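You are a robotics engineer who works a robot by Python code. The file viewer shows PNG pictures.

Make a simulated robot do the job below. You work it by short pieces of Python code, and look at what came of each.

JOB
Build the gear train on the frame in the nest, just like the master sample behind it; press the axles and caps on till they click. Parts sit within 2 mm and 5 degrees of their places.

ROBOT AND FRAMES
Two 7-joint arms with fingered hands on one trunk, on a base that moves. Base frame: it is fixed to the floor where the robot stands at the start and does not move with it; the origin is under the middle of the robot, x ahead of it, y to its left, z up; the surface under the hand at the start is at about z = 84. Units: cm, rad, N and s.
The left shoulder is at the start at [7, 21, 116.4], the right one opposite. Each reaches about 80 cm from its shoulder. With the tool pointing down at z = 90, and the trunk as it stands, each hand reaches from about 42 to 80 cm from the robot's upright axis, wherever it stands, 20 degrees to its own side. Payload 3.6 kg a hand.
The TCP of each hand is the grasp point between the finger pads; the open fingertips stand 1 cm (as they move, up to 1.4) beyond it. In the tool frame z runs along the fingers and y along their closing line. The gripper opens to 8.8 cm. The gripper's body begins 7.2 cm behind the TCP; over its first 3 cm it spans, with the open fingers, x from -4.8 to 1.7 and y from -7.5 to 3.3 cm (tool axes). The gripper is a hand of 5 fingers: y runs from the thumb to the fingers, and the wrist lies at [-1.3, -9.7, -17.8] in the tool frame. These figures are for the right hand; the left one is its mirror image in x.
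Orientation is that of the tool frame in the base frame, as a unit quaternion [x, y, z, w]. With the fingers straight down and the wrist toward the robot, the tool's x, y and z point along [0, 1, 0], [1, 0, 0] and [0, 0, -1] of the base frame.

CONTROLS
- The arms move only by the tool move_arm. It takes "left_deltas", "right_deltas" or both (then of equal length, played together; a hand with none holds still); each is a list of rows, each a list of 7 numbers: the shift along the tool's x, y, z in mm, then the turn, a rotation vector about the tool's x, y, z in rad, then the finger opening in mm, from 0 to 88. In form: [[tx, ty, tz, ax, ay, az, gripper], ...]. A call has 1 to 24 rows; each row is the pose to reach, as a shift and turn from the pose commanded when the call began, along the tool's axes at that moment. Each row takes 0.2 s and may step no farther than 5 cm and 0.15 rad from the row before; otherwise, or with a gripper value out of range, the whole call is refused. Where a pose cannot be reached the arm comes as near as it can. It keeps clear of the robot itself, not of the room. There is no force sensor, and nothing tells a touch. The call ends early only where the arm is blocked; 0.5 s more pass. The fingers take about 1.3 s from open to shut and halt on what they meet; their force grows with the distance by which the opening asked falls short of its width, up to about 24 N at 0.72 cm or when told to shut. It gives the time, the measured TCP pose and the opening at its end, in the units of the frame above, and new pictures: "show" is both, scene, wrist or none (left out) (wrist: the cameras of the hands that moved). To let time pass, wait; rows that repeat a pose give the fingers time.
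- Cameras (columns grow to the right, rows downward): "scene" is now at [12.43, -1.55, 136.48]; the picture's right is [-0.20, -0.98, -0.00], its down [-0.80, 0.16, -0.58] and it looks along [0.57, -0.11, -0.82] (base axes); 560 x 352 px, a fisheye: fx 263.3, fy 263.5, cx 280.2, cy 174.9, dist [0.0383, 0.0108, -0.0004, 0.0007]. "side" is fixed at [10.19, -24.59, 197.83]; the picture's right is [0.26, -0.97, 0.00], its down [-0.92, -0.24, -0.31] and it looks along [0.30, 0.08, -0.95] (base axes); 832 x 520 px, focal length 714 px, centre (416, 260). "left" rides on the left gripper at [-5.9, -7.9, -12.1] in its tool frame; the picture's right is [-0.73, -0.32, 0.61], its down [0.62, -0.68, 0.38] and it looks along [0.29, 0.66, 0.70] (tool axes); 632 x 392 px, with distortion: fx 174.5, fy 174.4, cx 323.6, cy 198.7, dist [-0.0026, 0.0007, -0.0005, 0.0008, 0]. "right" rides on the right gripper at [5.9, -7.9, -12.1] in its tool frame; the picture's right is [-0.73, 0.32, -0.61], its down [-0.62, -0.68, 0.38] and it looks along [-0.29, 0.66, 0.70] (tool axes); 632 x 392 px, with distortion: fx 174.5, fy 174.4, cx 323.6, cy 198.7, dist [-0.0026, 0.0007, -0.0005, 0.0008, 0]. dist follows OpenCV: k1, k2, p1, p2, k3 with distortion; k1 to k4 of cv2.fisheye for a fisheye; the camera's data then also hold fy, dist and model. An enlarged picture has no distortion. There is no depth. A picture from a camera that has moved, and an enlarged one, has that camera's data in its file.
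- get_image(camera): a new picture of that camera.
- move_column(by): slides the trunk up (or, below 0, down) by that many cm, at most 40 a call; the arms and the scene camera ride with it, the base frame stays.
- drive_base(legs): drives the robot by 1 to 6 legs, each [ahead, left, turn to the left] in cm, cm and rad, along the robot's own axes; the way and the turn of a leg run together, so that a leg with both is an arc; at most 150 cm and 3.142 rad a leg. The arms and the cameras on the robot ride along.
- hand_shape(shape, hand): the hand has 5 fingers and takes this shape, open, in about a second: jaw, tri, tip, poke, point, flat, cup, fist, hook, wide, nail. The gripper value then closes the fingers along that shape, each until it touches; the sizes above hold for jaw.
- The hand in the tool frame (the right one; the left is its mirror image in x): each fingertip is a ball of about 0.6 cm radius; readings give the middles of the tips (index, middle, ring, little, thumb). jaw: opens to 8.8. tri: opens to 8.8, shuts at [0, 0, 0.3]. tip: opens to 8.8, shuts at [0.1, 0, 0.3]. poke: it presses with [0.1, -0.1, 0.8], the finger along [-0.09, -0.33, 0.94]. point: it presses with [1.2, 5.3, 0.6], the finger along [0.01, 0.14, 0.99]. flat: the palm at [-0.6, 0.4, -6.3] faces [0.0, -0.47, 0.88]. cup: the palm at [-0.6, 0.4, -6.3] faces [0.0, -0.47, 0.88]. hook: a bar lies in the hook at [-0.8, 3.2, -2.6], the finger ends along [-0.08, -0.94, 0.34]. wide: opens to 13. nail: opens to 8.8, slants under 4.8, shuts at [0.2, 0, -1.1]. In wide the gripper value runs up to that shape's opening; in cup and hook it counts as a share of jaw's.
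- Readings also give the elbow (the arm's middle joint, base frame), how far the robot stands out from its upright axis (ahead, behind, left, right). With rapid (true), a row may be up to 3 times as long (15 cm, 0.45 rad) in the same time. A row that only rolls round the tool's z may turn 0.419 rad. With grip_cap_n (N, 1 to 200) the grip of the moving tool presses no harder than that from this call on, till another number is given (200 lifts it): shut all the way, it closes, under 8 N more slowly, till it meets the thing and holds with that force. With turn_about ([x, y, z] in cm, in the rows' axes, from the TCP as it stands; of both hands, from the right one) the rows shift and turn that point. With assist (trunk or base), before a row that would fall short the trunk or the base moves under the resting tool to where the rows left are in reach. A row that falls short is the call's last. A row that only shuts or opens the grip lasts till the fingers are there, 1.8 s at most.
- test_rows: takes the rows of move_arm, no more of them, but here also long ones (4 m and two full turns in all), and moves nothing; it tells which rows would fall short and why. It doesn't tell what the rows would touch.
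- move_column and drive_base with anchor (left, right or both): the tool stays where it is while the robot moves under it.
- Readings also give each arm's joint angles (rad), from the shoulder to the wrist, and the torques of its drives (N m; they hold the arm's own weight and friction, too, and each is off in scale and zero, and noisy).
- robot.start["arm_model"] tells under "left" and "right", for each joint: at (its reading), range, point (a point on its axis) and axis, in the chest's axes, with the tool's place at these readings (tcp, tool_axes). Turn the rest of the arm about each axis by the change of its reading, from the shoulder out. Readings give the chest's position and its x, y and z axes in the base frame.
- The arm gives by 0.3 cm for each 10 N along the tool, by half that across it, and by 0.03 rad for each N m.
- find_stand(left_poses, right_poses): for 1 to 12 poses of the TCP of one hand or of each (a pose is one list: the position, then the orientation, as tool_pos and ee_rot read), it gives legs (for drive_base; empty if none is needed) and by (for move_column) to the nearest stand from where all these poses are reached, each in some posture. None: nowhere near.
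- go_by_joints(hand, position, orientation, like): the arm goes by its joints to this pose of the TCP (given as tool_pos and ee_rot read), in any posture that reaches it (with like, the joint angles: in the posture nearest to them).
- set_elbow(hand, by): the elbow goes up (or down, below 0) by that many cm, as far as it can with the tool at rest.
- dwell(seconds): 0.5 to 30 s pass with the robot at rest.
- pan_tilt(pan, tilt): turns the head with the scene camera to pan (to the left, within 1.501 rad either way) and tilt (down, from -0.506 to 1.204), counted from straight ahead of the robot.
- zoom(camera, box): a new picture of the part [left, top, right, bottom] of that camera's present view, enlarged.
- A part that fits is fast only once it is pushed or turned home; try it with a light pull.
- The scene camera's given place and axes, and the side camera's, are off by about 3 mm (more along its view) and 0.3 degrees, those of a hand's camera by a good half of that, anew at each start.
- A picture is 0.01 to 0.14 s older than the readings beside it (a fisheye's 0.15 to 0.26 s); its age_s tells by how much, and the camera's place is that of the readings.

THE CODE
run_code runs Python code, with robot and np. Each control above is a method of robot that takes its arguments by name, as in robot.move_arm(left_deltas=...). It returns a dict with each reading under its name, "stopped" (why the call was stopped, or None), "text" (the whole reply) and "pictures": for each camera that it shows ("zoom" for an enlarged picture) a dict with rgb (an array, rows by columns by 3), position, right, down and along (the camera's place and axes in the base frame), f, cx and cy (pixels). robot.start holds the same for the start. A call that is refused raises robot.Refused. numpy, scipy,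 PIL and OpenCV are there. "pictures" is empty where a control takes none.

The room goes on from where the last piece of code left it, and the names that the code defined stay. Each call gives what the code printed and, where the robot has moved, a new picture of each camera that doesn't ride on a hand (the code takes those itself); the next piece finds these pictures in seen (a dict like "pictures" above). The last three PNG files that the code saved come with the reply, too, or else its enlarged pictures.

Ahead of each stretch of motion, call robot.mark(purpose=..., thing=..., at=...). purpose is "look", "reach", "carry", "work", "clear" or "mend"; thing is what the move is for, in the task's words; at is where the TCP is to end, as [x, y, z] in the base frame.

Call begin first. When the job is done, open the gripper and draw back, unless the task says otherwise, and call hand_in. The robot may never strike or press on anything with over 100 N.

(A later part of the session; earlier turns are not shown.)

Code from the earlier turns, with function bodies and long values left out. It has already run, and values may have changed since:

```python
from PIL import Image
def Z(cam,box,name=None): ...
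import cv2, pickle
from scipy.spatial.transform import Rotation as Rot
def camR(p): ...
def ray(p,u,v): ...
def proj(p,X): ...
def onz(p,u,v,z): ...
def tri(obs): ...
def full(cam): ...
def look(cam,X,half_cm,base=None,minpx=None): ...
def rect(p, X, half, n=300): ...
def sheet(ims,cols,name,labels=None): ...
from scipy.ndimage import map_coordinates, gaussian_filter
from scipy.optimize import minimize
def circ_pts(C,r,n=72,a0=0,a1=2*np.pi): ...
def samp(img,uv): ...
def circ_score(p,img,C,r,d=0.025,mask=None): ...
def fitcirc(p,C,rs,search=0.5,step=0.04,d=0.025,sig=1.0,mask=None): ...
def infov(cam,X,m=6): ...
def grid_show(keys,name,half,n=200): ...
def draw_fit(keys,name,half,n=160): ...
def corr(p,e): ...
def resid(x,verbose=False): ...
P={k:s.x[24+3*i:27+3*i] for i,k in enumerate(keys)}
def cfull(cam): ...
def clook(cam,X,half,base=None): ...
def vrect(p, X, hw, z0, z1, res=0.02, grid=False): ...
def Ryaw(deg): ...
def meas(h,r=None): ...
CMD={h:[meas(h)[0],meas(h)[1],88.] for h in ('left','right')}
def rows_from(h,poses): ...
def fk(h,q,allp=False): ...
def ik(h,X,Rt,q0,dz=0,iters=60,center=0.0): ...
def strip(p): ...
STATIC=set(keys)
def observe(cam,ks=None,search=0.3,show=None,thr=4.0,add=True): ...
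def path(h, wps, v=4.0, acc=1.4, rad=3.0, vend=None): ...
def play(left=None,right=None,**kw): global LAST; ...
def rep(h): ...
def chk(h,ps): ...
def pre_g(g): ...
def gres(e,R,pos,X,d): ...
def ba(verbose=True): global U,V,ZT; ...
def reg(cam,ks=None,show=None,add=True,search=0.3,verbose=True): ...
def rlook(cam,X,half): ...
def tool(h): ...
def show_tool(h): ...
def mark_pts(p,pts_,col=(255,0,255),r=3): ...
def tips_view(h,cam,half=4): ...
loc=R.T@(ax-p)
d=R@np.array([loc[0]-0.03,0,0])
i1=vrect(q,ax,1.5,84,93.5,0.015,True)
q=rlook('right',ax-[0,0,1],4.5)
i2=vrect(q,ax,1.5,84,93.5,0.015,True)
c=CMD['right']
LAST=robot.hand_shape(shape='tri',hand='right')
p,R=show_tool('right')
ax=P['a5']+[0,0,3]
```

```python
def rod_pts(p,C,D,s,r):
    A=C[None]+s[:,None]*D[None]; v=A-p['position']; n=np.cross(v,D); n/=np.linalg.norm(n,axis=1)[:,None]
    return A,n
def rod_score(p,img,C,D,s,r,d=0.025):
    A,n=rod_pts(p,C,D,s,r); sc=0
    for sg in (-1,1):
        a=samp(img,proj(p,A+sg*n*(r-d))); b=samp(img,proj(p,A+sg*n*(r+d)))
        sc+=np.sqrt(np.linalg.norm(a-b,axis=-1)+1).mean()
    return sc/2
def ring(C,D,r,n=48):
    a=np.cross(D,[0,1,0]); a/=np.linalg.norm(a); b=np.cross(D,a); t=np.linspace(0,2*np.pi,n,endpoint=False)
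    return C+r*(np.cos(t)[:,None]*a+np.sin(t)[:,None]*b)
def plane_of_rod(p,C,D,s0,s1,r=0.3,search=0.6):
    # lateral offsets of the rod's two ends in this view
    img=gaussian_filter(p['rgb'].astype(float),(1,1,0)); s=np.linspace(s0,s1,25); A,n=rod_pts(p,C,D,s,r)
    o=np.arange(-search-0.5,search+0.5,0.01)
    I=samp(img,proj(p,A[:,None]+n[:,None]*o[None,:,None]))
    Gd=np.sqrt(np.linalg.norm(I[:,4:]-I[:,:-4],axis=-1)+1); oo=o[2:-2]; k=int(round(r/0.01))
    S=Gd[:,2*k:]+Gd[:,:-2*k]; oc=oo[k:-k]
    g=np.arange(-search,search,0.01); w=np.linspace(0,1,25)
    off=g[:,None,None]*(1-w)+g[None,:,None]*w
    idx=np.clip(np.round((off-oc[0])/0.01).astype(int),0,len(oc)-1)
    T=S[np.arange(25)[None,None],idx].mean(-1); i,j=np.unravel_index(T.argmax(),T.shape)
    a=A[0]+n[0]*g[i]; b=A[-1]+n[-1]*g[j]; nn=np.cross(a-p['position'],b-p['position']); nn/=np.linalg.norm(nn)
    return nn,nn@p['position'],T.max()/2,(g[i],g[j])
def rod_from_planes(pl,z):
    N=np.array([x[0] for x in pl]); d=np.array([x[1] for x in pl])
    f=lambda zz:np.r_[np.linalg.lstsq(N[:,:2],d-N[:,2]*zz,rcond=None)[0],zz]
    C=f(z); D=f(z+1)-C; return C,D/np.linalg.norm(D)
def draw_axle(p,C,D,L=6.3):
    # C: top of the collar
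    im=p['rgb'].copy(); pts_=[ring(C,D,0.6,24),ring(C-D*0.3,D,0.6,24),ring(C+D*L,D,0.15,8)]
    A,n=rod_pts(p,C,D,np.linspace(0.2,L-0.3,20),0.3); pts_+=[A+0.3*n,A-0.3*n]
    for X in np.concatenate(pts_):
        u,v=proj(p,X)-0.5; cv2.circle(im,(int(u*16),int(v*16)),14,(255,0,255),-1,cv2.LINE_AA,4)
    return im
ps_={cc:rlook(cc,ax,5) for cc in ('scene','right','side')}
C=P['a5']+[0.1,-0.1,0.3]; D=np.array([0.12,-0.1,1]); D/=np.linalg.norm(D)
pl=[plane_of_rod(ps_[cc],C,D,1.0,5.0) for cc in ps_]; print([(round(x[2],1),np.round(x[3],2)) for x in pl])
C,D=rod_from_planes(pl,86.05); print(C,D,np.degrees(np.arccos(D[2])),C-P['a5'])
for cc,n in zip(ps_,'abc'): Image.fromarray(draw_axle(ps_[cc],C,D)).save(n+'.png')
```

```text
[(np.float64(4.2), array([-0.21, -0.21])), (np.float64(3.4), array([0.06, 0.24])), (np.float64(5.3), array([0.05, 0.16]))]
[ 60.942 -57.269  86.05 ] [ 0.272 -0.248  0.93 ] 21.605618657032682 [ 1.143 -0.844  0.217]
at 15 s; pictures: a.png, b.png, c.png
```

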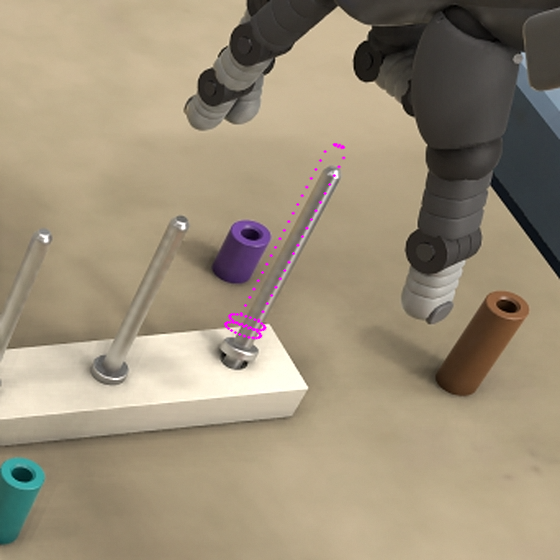

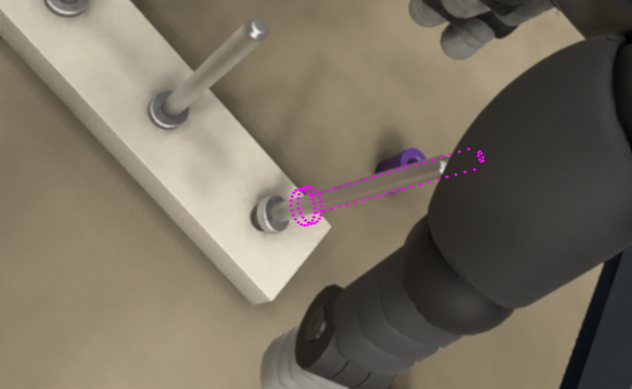

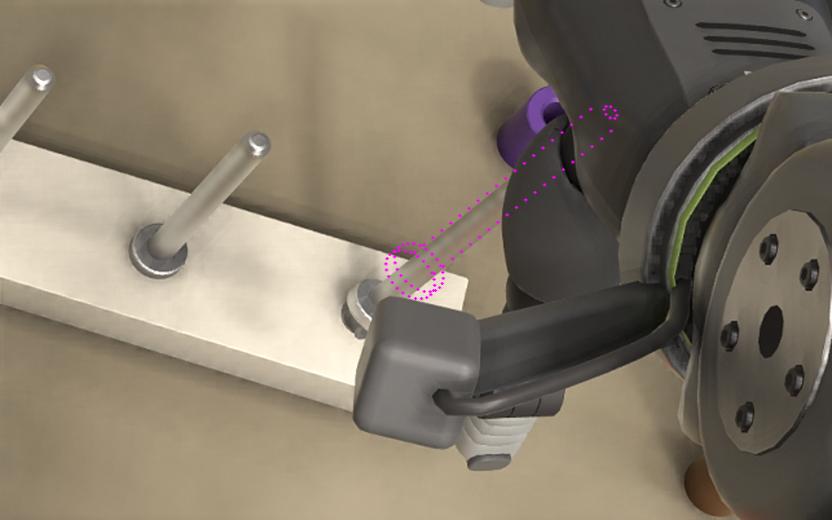

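```python
T,res=tri([(ps_['scene'],335,171),(ps_['right'],445,164)]); print(T,res)
C,res=tri([(ps_['scene'],240,346),(ps_['right'],274,212)]); print(C,res)
D=(T-C); print(np.linalg.norm(D)); D/=np.linalg.norm(D); print(D,np.degrees(np.arccos(D[2])),C-P['a5'])
def fit_axle(pics,C,D,srange=(0.6,5.0),collar=True,sigC=0.3,sigD=0.1):
    imgs=[gaussian_filter(p['rgb'].astype(float),(1.2,1.2,0)) for p in pics]; s=np.linspace(*srange,25)
    def un(x):
        d=D+[x[3]/3,x[4]/3,0]; return C+x[:3],d/np.linalg.norm(d)
    def f(x,dd):
        c,d=un(x); sc=0
        for p,img in zip(pics,imgs):
            sc+=rod_score(p,img,c,d,s,0.3,dd)
            if collar:
                for cc_,r in ((c,0.585),(c-0.3*d,0.585)):
                    q=ring(cc_,d,r); v=(q-cc_)/r; w=p['position']-cc_; w-=d*(w@d); w/=np.linalg.norm(w)
                    m=(v@w>0.1) if cc_ is not c else (v@w>-0.8)
                    a=samp(img,proj(p,q[m]-dd*v[m])); b=samp(img,proj(p,q[m]+dd*v[m]))
                    sc+=0.5*np.sqrt(np.linalg.norm(a-b,axis=-1)+1).mean()
        return -sc+0.1*(np.sum(x[:3]**2)/sigC**2+np.sum(x[3:]**2)/(3*sigD)**2)
    x=np.zeros(5)
    for dd in (0.08,0.04,0.025):
        x=minimize(f,x,args=(dd,),method='Nelder-Mead',options=dict(initial_simplex=np.r_[[x],x+np.eye(5)*dd*1.2],xatol=2e-3,fatol=2e-3)).x
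    return un(x)
for cc,n in zip(ps_,'abc'): Image.fromarray(draw_axle(ps_[cc],C,D)).save(n+'.png')
```

```text
[ 61.363 -57.908  92.075] [0.004 0.004]
[ 59.89  -56.454  86.069] [0.002 0.002]
6.353144969913977
[ 0.232 -0.229  0.945] 19.016304962711033 [ 0.091 -0.03   0.236]
at 15 s; pictures: a.png, b.png, c.png
```

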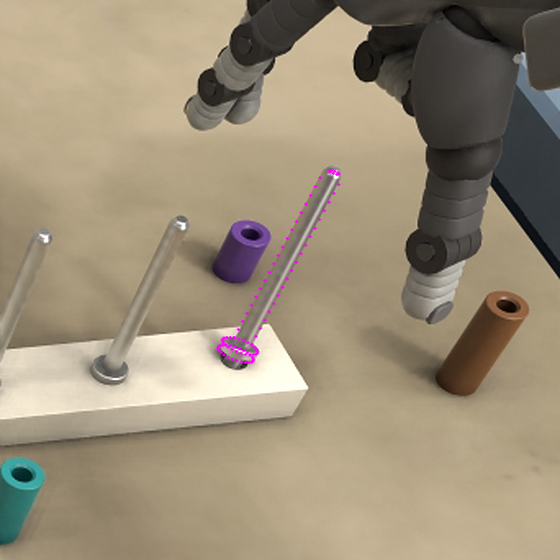

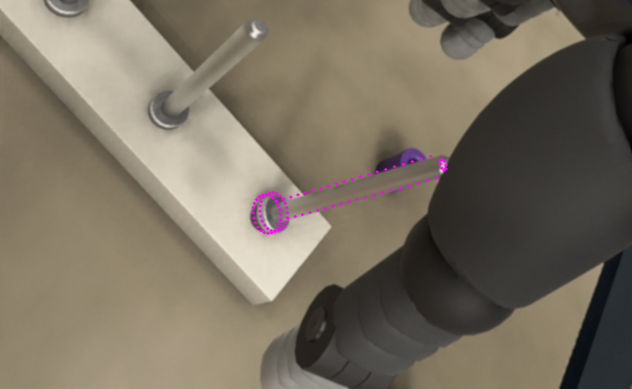

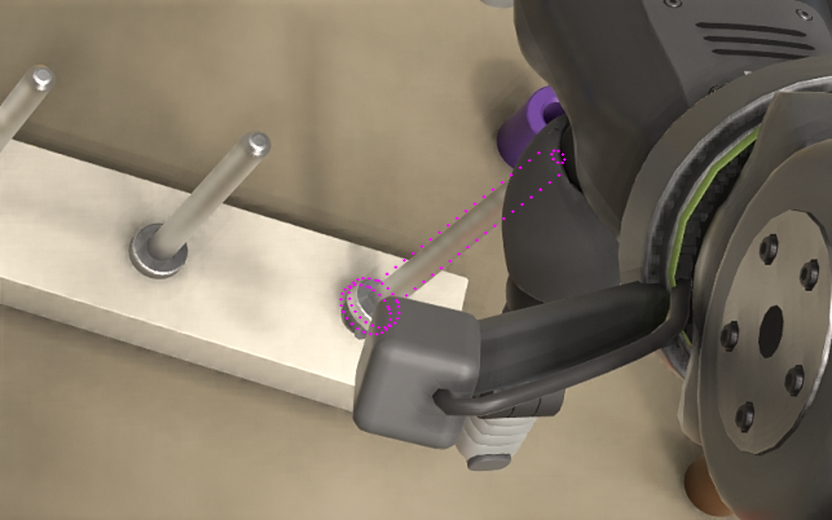

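```python
def tiltR(D,R):
    a=np.cross([0,0,1],D); s=np.linalg.norm(a)
    return R if s<1e-9 else Rot.from_rotvec(a/s*np.arcsin(s)).as_matrix()@R
Rt=tiltR(D,Ryaw(10)); p,R=tool('right'); off=p-CMD['right'][0]
GX=-0.03
g1=C+D*6.3-Rt@[GX,0,0]-off; g2=C+D*3.9-Rt@[GX,0,0]-off
pr=path('right',[(g1,Rt,45),(g2,Rt,22)],v=2.5,acc=1.0,rad=1)
print(len(pr),chk('right',pr))
robot.mark(purpose='mend',thing='axle',at=g2.tolist())
play(right=pr)
print(LAST['right_fingertips'])
SL=['blue','yellow','teB','red','capB','h1','h5','brB','teA','orB','green']
reg('right',add=False); p,R=show_tool('right'); reg('scene',SL,add=False)
print('axle in tool',R.T@(C+D*3.6-p),R.T@D)
Image.fromarray(tips_view('right','right',3.5)).save('a.png'); Image.fromarray(tips_view('right','scene',5)).save('b.png')
```

```text
8 True
right t 17.0 pos [ 60.81 -57.23  89.79] err [-0.009  0.111  0.051] rot err [ 0.001 -0.002  0.003] open 2.28 q [ 1.15  1.   -1.08  0.86  1.73 -1.19 -0.38] chest z 116.55
[[0.64, 1.64, 0.26], [-0.72, 1.61, 0.37], [-2.02, -0.58, -4.72], [-3.09, -0.64, -5.25], [-0.02, -1.54, 0.19]]
right reg ['a1', 'a2', 'a3', 'a4', 'blue', 'brB', 'red', 'teB', 'yellow'] G world [-0.113  0.136 -0.017] [ 0.005  0.058 -0.103] max 0.068
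right cam-tool [ 60.78  -57.35   89.717] minus cmd [-0.039 -0.009 -0.022] minus reading [-0.03  -0.12  -0.073] rot [-0.    -0.001  0.002]
scene reg ['blue', 'yellow', 'teB', 'red', 'capB', 'h1', 'h5', 'brB', 'teA', 'orB', 'green'] G world [-0.014 -0.052 -0.011] [ 0.05   0.012 -0.01 ] max 0.03
axle in tool [0.012 0.007 0.26 ] [-0.001  0.001 -1.   ]
at 17 s; pictures: scene, side, a.png, b.png
```

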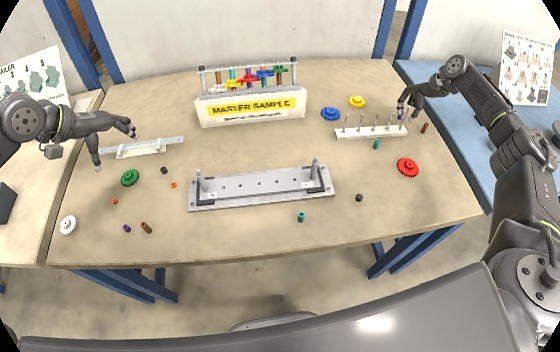

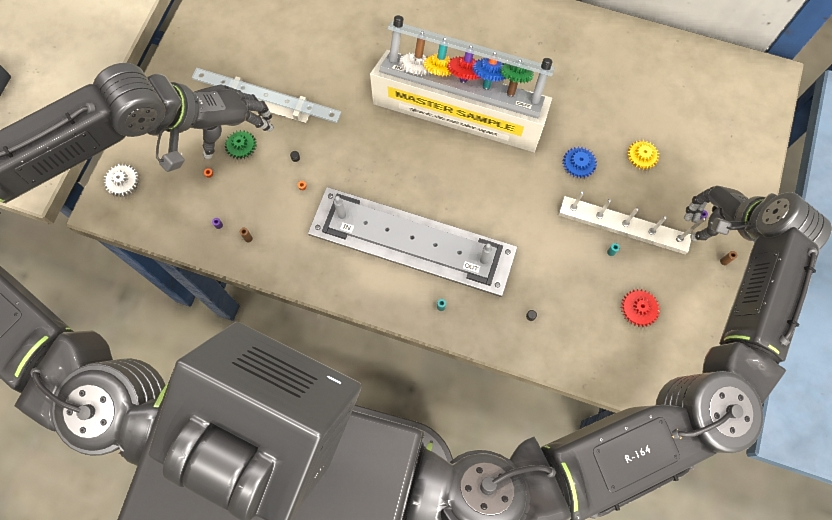

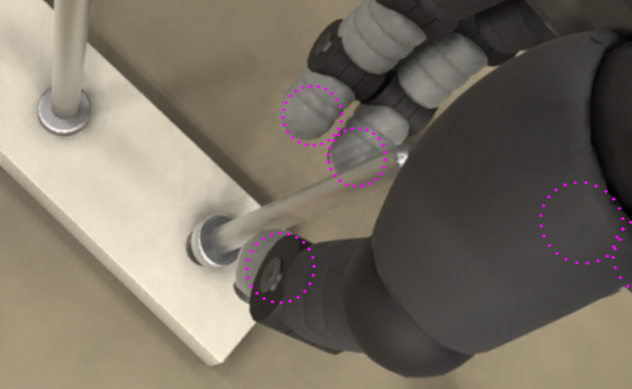

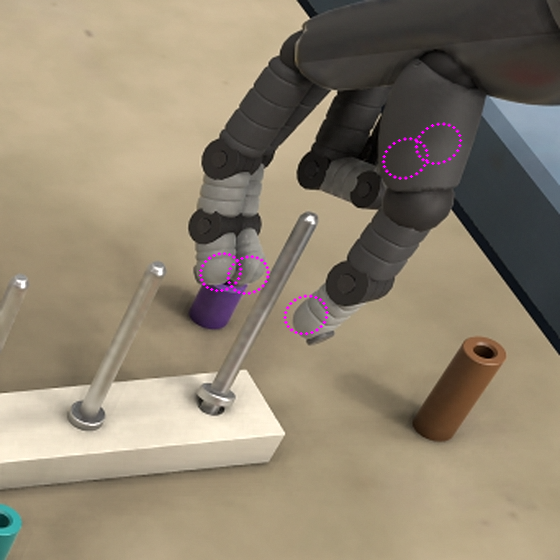

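```python
c=CMD['right']
play(right=[(c[0],c[1],0)],grip_cap_n=7)
print(LAST['right_fingertips'])
reg('right',add=False); p,R=show_tool('right'); reg('scene',SL,add=False)
ps_={cc:rlook(cc,C+D*2.5,4.5) for cc in ('scene','right','side')}
for cc,n in zip(ps_,'abc'): Image.fromarray(draw_axle(ps_[cc],C,D)).save(n+'.png')
```

```text
right t 18.5 pos [ 60.82 -57.23  89.79] err [0.001 0.111 0.051] rot err [ 0.001 -0.002  0.003] open 0.01 q [ 1.15  1.   -1.08  0.86  1.73 -1.19 -0.38] chest z 116.55
[[0.68, 0.07, 0.3], [-0.83, 0.59, 0.29], [-2.1, -0.6, -4.95], [-2.94, -0.76, -5.46], [0.09, -0.49, 0.19]]
right reg ['a1', 'a2', 'a3', 'a4', 'blue', 'brB', 'red', 'teB', 'yellow'] G world [-0.115  0.135 -0.022] [ 0.008  0.056 -0.115] max 0.068
right cam-tool [ 60.792 -57.353  89.704] minus cmd [-0.027 -0.012 -0.035] minus reading [-0.028 -0.123 -0.086] rot [-0.001 -0.002  0.002]
scene reg ['blue', 'yellow', 'teB', 'red', 'capB', 'h1', 'h5', 'brB', 'teA', 'orB', 'green'] G world [-0.011 -0.026 -0.019] [ 0.038  0.008 -0.009] max 0.008
at 18 s; pictures: scene, side, a.png, b.png, c.png
```

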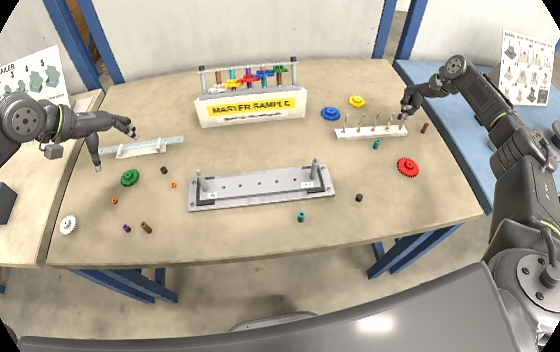

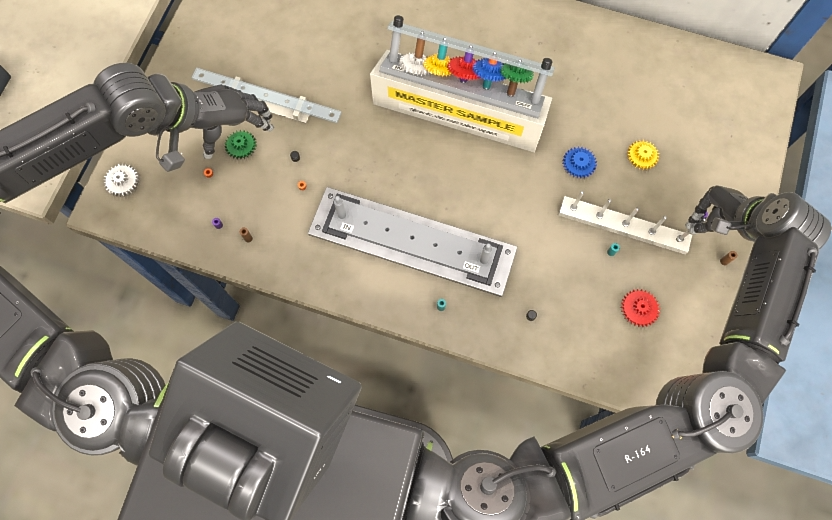

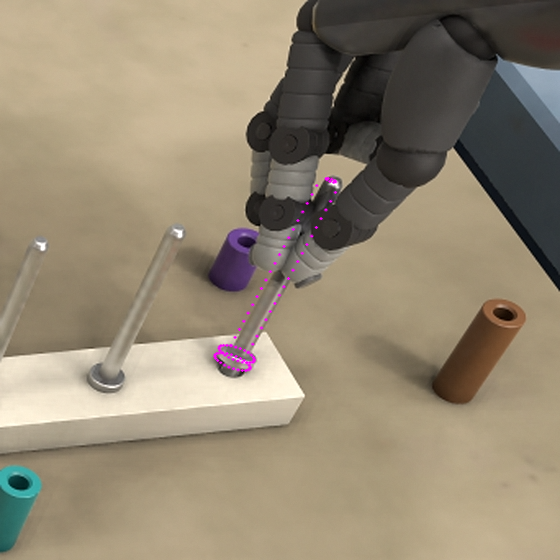

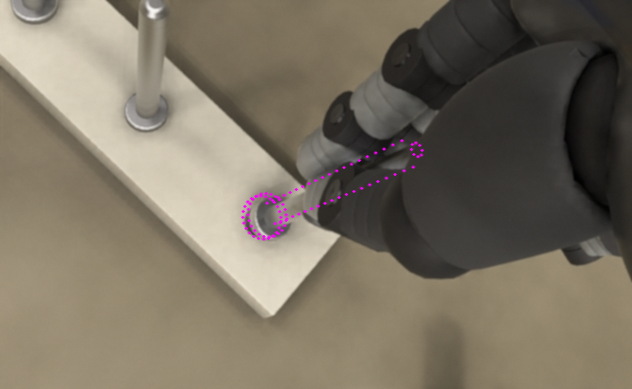

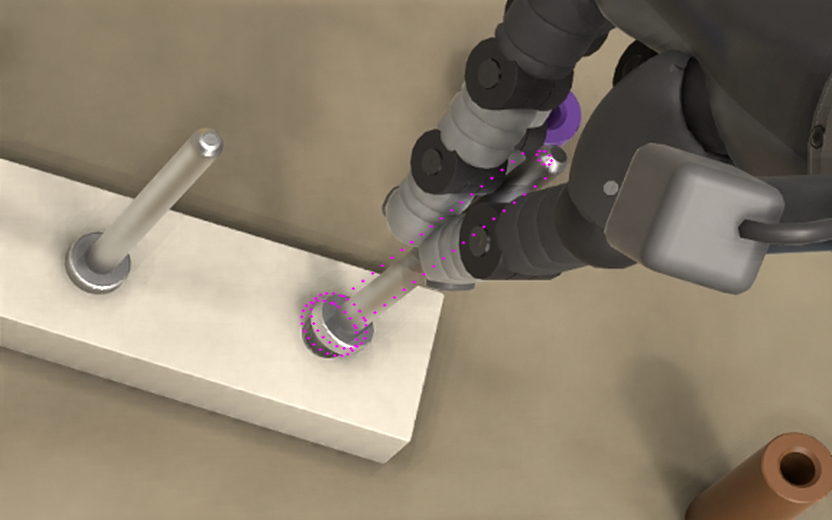

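```python
p,R=tool('right')
Image.fromarray(tips_view('right','right',2)).save('a.png'); Image.fromarray(tips_view('right','scene',3)).save('b.png'); Image.fromarray(tips_view('right','side',2)).save('c.png')
r=robot.get_image(camera='right'); print(r.keys())
C2,D2=fit_axle([ps_['scene'],ps_['side']],C+[0,-0.1,0],D,(0.5,2.0)); print(C2,D2,R.T@(C2+D2*3.6-p))
T2,res=tri([(ps_['scene'],335,180),(ps_['side'],557,157)]); print(T2,res,R.T@(T2-p))
```

```text
dict_keys(['stopped', 'text', 'taken', 'pictures'])
[ 59.979 -56.643  85.998] [ 0.236 -0.238  0.942] [-0.23   0.065  0.255]
[ 61.48  -58.163  91.897] [0.009 0.009] [-0.291  0.091 -2.418]
at 18 s; pictures: a.png, b.png, c.png
```

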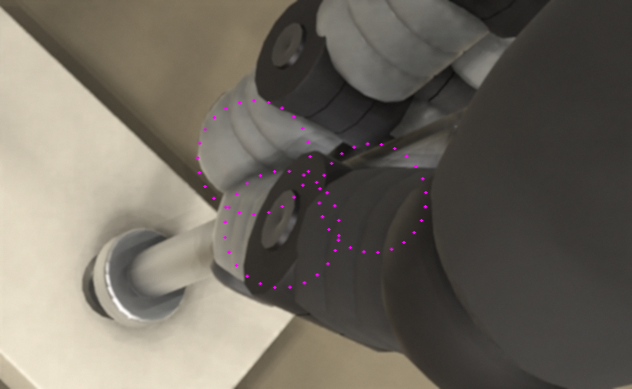

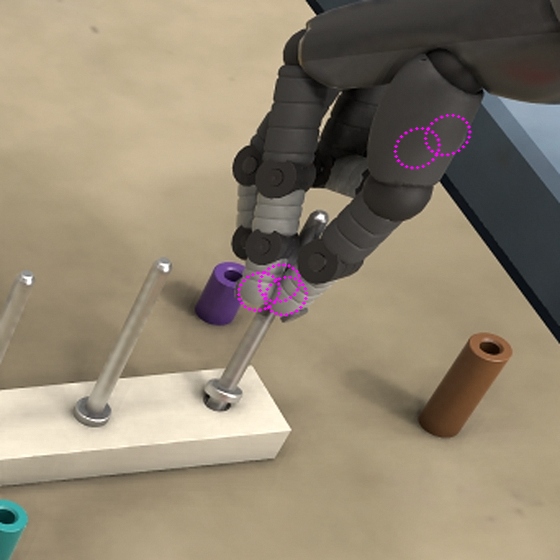

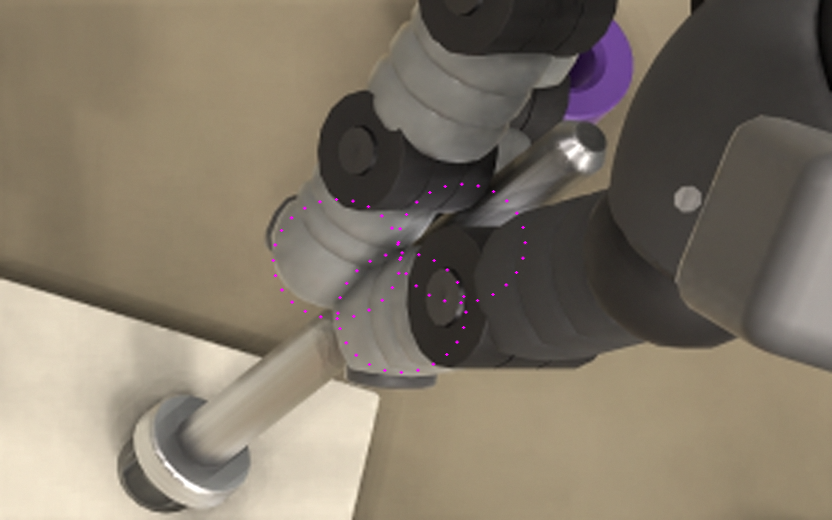

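```python
c=CMD['right']
w1=c[0]+D*2.0
pr=path('right',[(w1,c[1],0),([58.5,-55.5,97.5],Ryaw(14),0)],v=2.5,acc=0.8,rad=1)
print(len(pr),chk('right',pr))
robot.mark(purpose='carry',thing='axle',at=[49,-5.4,92.4])
play(right=pr)
print(LAST['right_fingertips'])
reg('right',add=False); p,R=show_tool('right'); reg('scene',SL,add=False)
C=p+R@[-0.23,0.07,3.86]; D=-R[:,2]
ps_={cc:rlook(cc,C+D*2.0,4.5) for cc in ('scene','right','side')}
for cc,n in zip(ps_,'abc'): Image.fromarray(draw_axle(ps_[cc],C,D)).save(n+'.png')
```

```text
9 True
right t 20.9 pos [ 58.57 -55.46  97.48] err [ 0.07  0.04 -0.02] rot err [ 0.004  0.002 -0.006] open 0.01 q [ 1.19  1.32 -1.13  1.49  1.54 -0.99 -0.11] chest z 116.57
[[0.65, 0.21, 0.3], [-0.71, 0.63, 0.41], [-2.1, -0.55, -5.21], [-3.09, -0.57, -5.74], [-0.05, -0.72, 0.3]]
right reg ['a1', 'a2', 'a3', 'a4', 'blue', 'brB', 'red', 'teB', 'yellow'] G world [-0.016  0.021  0.004] [ 0.031  0.001 -0.024] max 0.046
right cam-tool [ 58.47  -55.544  97.484] minus cmd [-0.03  -0.044 -0.016] minus reading [-0.1   -0.084  0.004] rot [ 0.001  0.004 -0.005]
scene reg ['blue', 'yellow', 'teB', 'red', 'capB', 'h1', 'h5', 'brB', 'teA', 'orB', 'green'] G world [-0.007 -0.037 -0.015] [ 0.044  0.01  -0.005] max 0.028
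at 21 s; pictures: scene, side, a.png, b.png, c.png
```

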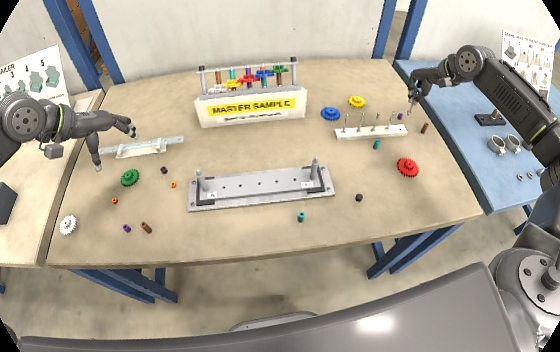

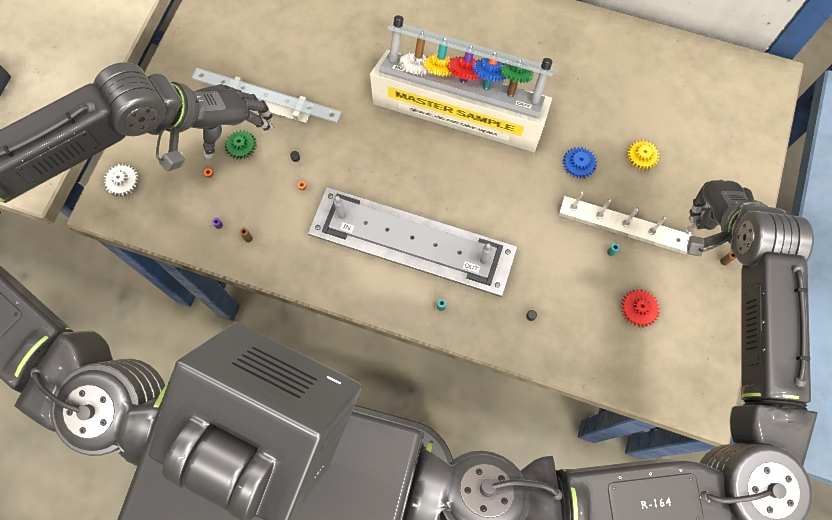

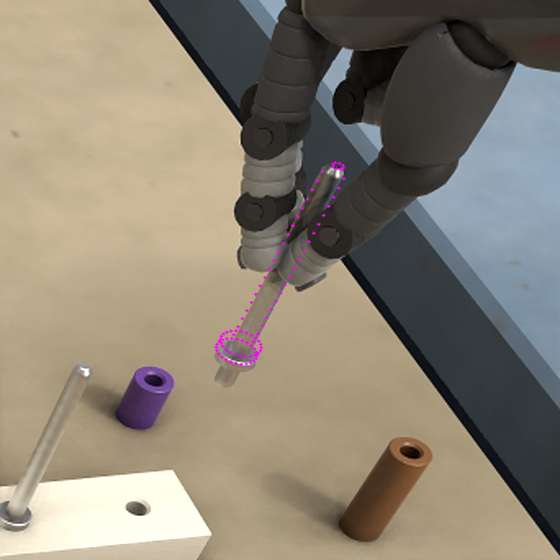

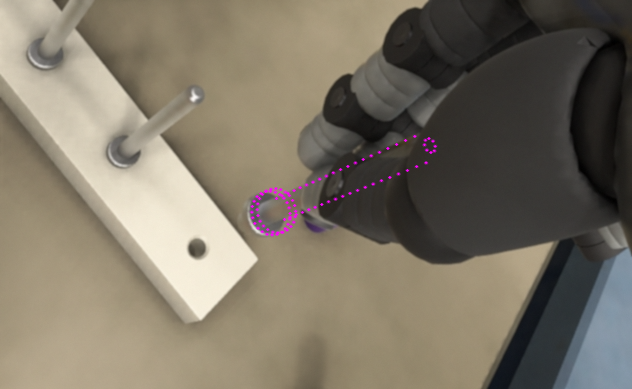

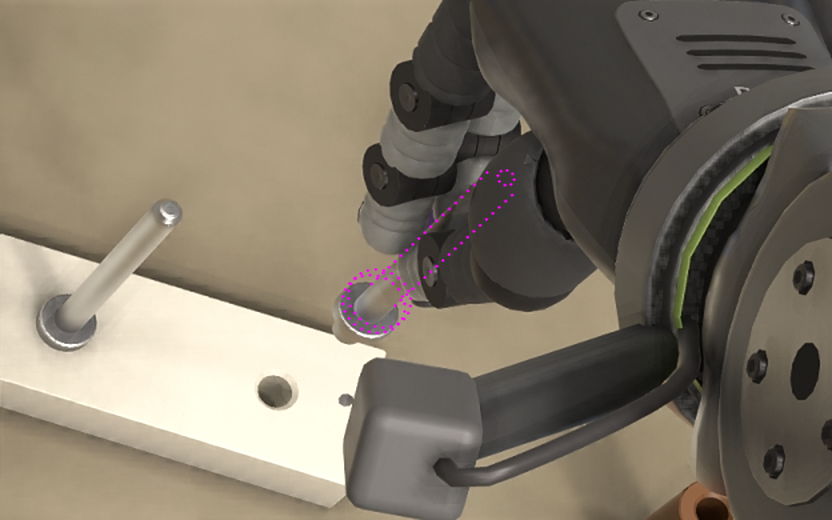

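```python
Ct=np.array([-0.2,0.05,4.0]); Rp=Ryaw(28)
def over(k,dz): return P[k]+[0,0,dz]
hov=over('h1',0.3+0.8+1.0)-Rp@Ct
pr=path('right',[([53.5,-45,98.5],Ryaw(18),0),(hov+[1,-3,4.5],Rp,0),(hov,Rp,0)],v=4.0,acc=1.2,rad=4)
print(len(pr),chk('right',pr))
robot.mark(purpose='carry',thing='axle',at=hov.tolist())
play(right=pr)
print(LAST['right_fingertips'])
reg('right',add=False); p,R=show_tool('right'); reg('scene',add=False); reg('left',add=False)
C=p+R@Ct; D=-R[:,2]
ps_={cc:rlook(cc,C+D*0.5,3.5) for cc in ('right','left','scene','side')}
sheet([draw_axle(ps_[cc],C,D) for cc in ps_],2,'a.png',list(ps_))
```

```text
17 True
right t 25.6 pos [48.89 -5.26 92.26] err [ 0.074  0.02  -0.167] rot err [-0.001  0.005 -0.002] open 0.01 q [ 1.52  0.37 -1.72  1.99  0.83 -1.21  1.31] chest z 116.52
[[0.59, 0.12, 0.33], [-0.78, 0.57, 0.39], [-2.1, -0.55, -5.21], [-3.09, -0.57, -5.74], [0.2, -0.45, 0.17]]
right reg ['brA', 'capA', 'green', 'h1', 'h2', 'h3', 'h4', 'orA', 'orB', 'puA'] G world [-0.005 -0.015  0.066] [-0.015 -0.008 -0.056] max 0.035
right cam-tool [48.888 -5.297 92.408] minus cmd [ 0.072 -0.017 -0.018] minus reading [-0.002 -0.037  0.148] rot [-0.003  0.004 -0.002]
scene reg ['a1', 'a2', 'a3', 'a4', 'brA', 'capA', 'capB', 'green', 'h1', 'h2', 'h3', 'h4', 'h5', 'orA', 'orB', 'puA', 'red', 'teA', 'teB', 'white'] G world [ 0.    -0.007 -0.022] [ 0.033  0.01  -0.012] max 0.016
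left reg ['brA', 'capA', 'h1', 'h2', 'h3', 'h4', 'h5', 'orA', 'orB', 'puA', 'teA'] G world [-0.036  0.018  0.06 ] [-0.028 -0.046  0.084] max 0.028
at 26 s; pictures: scene, side, a.png
```

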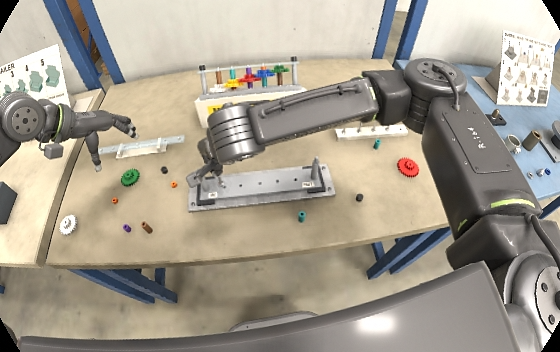

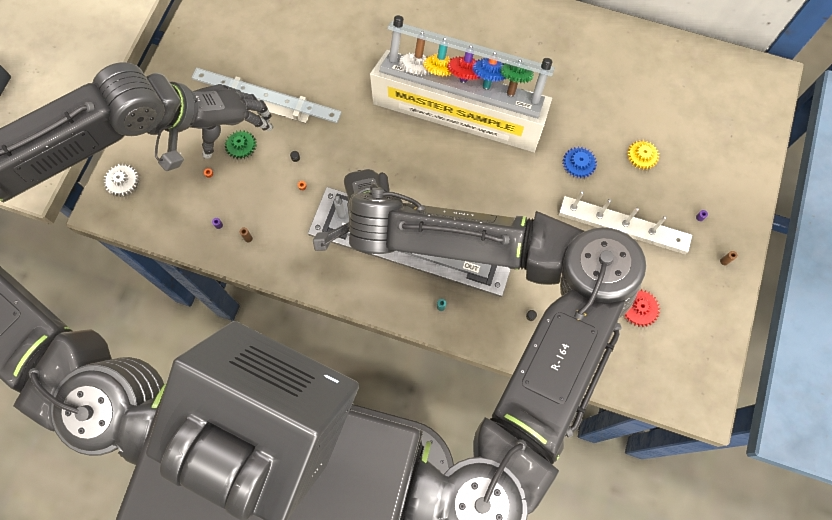

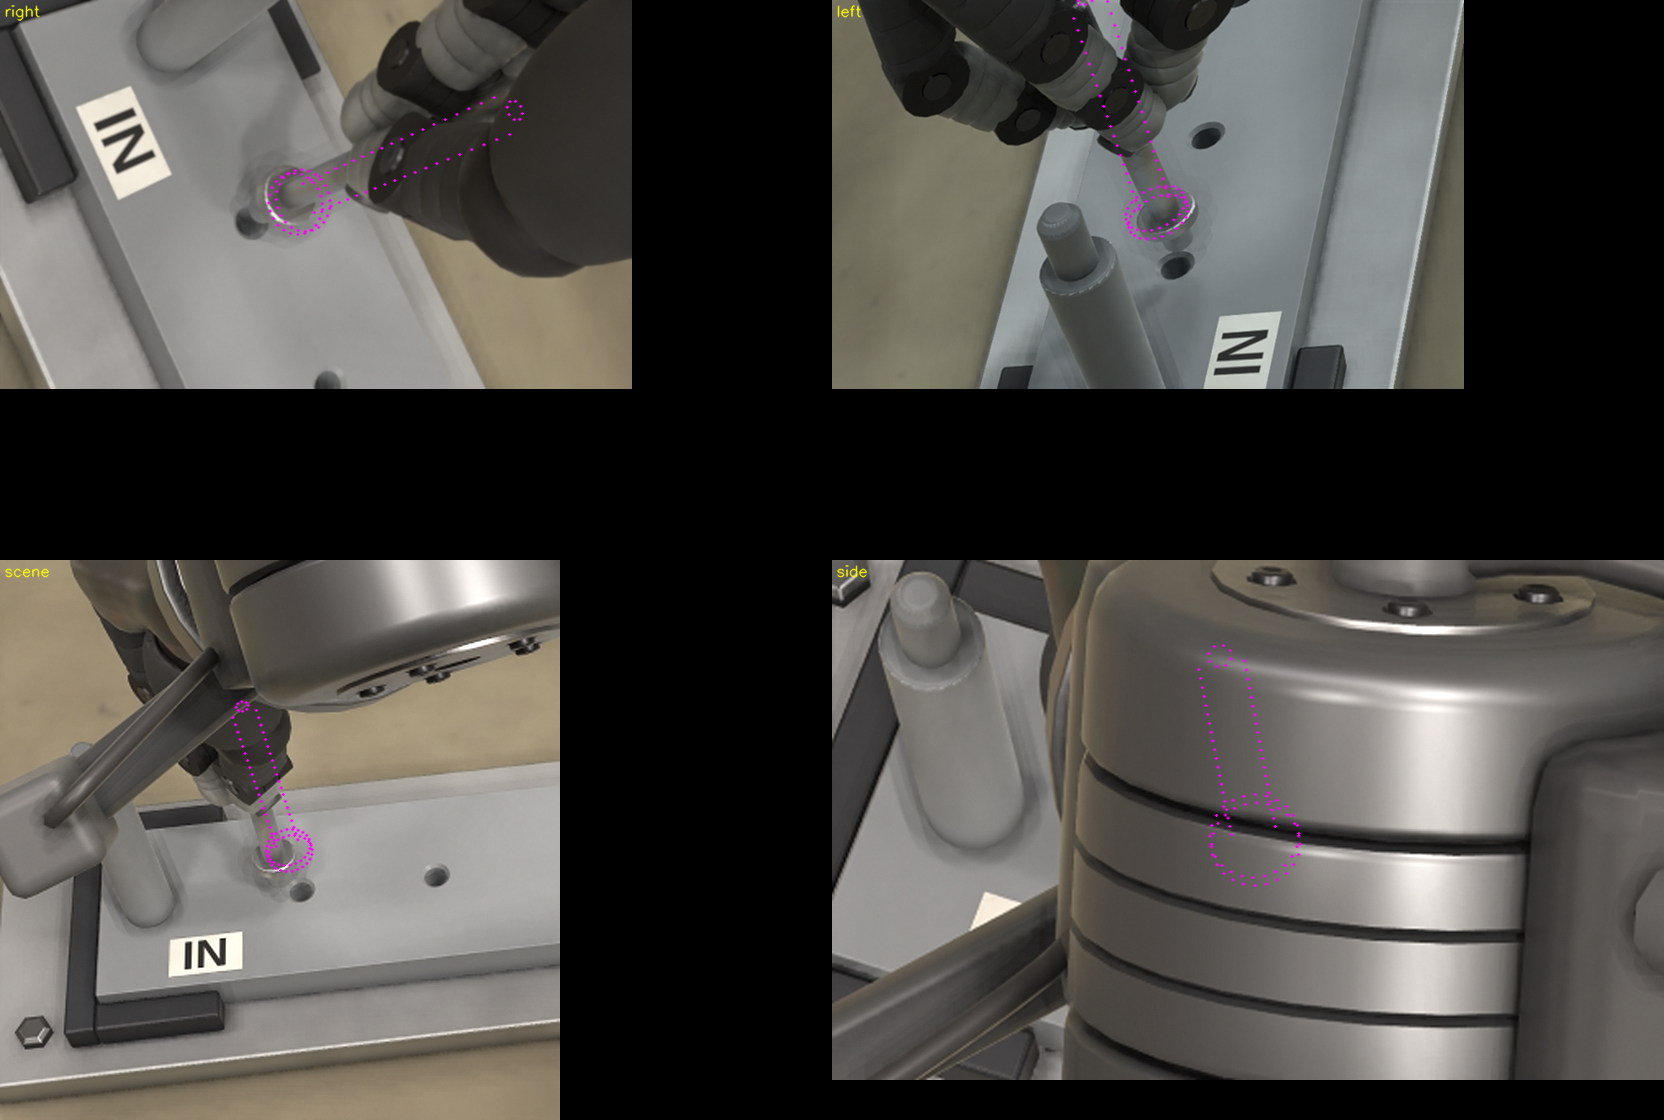

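```python
Cx,res=tri([(ps_['right'],294,194),(ps_['left'],1166-832,211),(ps_['scene'],273,851-560)]); print(Cx,res,R.T@(Cx-p))
ps_={cc:rlook(cc,Cx+[0,0,0.4],2.0) for cc in ('right','left','scene')}
G0=p+R@[-0.15,0.05,0.3]; D0=(G0-Cx)/np.linalg.norm(G0-Cx)
C,D=fit_axle(list(ps_.values()),Cx,D0,(0.5,1.6)); print(C,D,D0,R.T@(C-p),R.T@(C+D*3.7-p))
def draw_axle(p,C,D,L=6.3):
    im=p['rgb'].copy(); pts_=[ring(C,D,0.6,20),ring(C-D*0.3,D,0.6,20),ring(C+D*L,D,0.15,8),ring(C-D*1.1,D,0.28,12)]
    A,n=rod_pts(p,C,D,np.linspace(0.2,L-0.3,20),0.3); pts_+=[A+0.3*n,A-0.3*n]
    for X in np.concatenate(pts_):
        u,v=proj(p,X)-0.5
        if abs(u)<2000 and abs(v)<2000: cv2.circle(im,(int(u*16),int(v*16)),14,(255,0,255),-1,cv2.LINE_AA,4)
    return im
sheet([draw_axle(ps_[cc],C,D) for cc in ps_],3,'a.png',list(ps_))
sheet([ps_[cc]['rgb'] for cc in ps_],3,'b.png',list(ps_))
```

```text
[48.721 -5.142 88.694] [0.089 0.042 0.07 ] [ 0.218 -0.055  3.715]
[48.708 -5.031 88.731] [ 0.095 -0.038  0.995] [ 0.081 -0.077  0.994] [ 0.322 -0.015  3.678] [ 0.033  0.209 -0.004]
at 26 s; pictures: a.png, b.png
```

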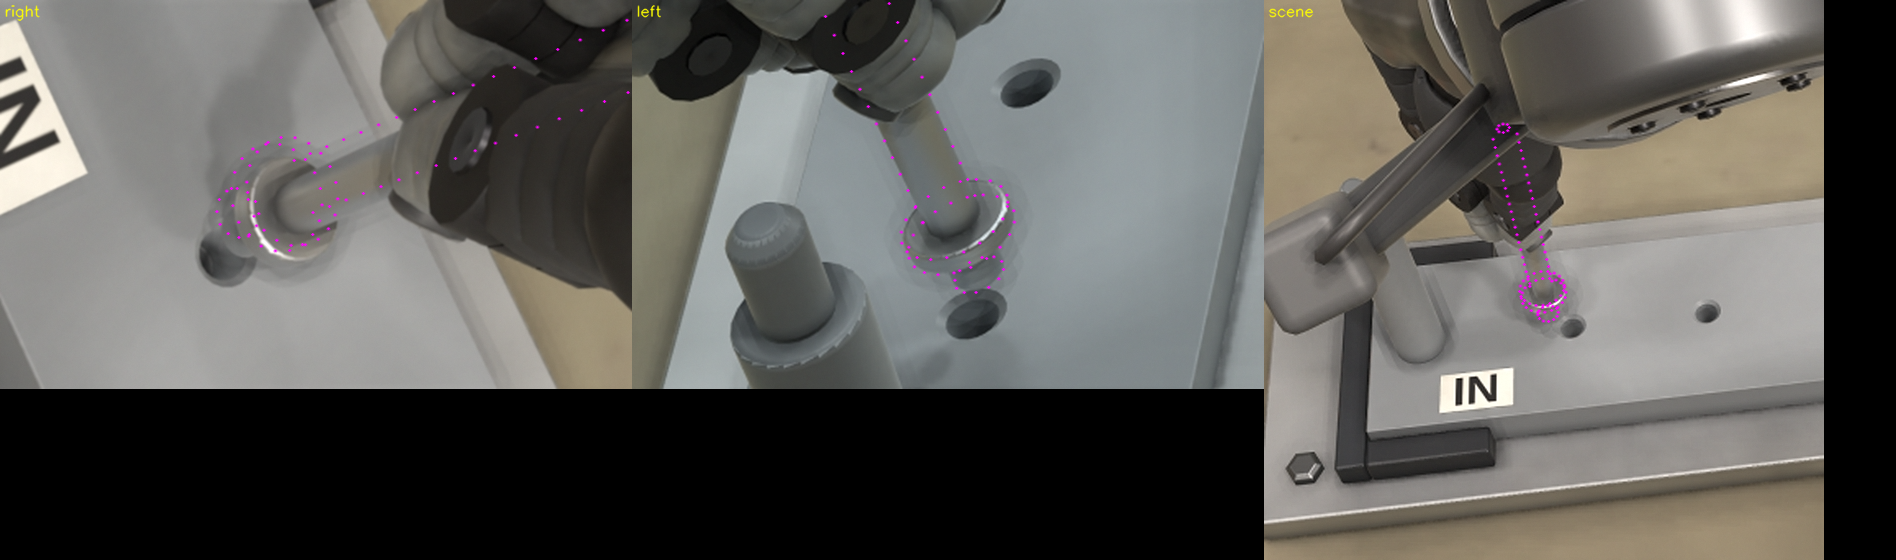

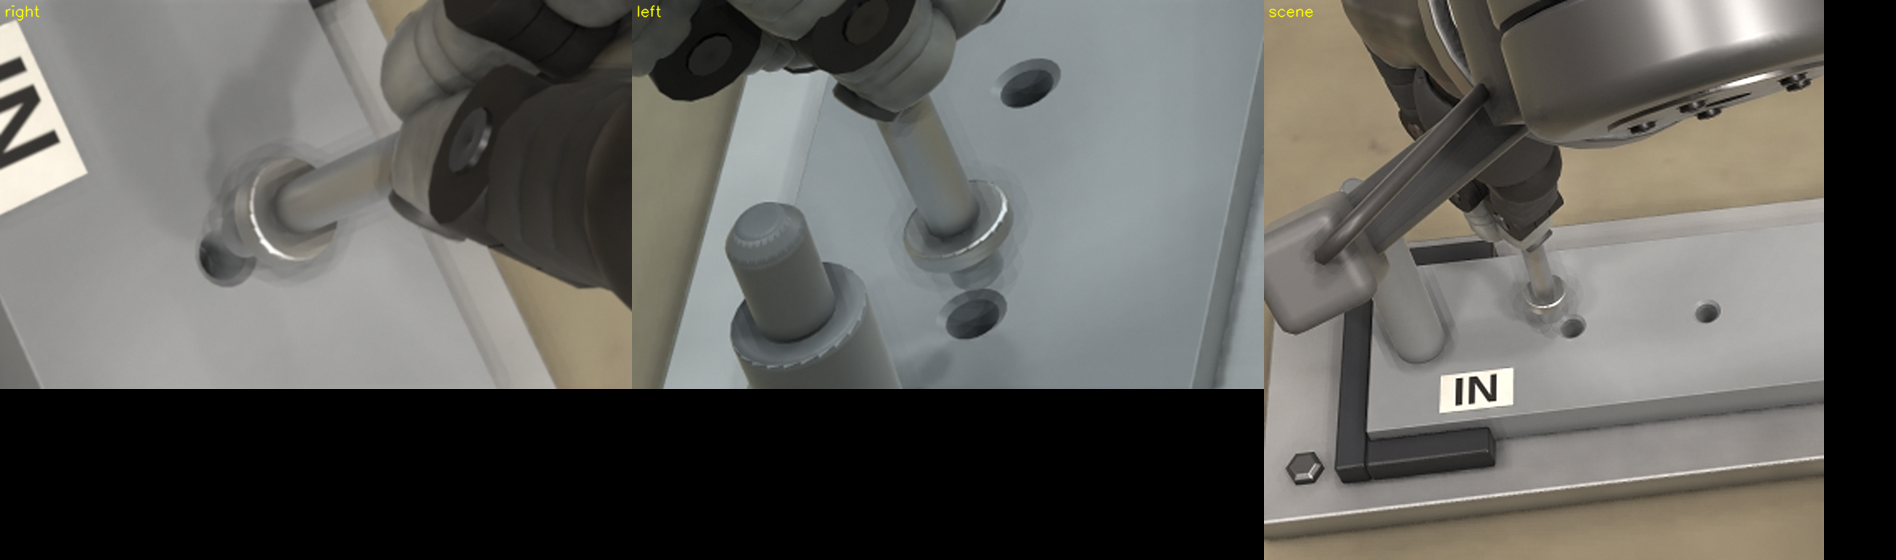

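```python
import time
ims=[]
for i in range(6):
    q=rlook('right',Cx+[0,0,0.6],2.0); ims.append(draw_axle(q,C,D)); time.sleep(0.15)
sheet(ims,3,'a.png')
print([np.abs(ims[i].astype(float)-ims[0]).mean().round(2) for i in range(6)])
t=robot.test_rows(right_deltas=[[0,0,0,0,0,0,0]]); print(t['text'])
```

```text
[np.float64(0.0), np.float64(8.89), np.float64(12.46), np.float64(17.48), np.float64(2.48), np.float64(13.67)]
every row is in reach
right fingertips at the last pose, as now bent (base frame): [[48.6, -4.7, 92.1], [49.7, -5.7, 92.0], [49.4, -7.4, 97.6], [49.7, -8.3, 98.1], [48.3, -5.4, 92.2]]
at 26 s; pictures: scene, side, a.png
```

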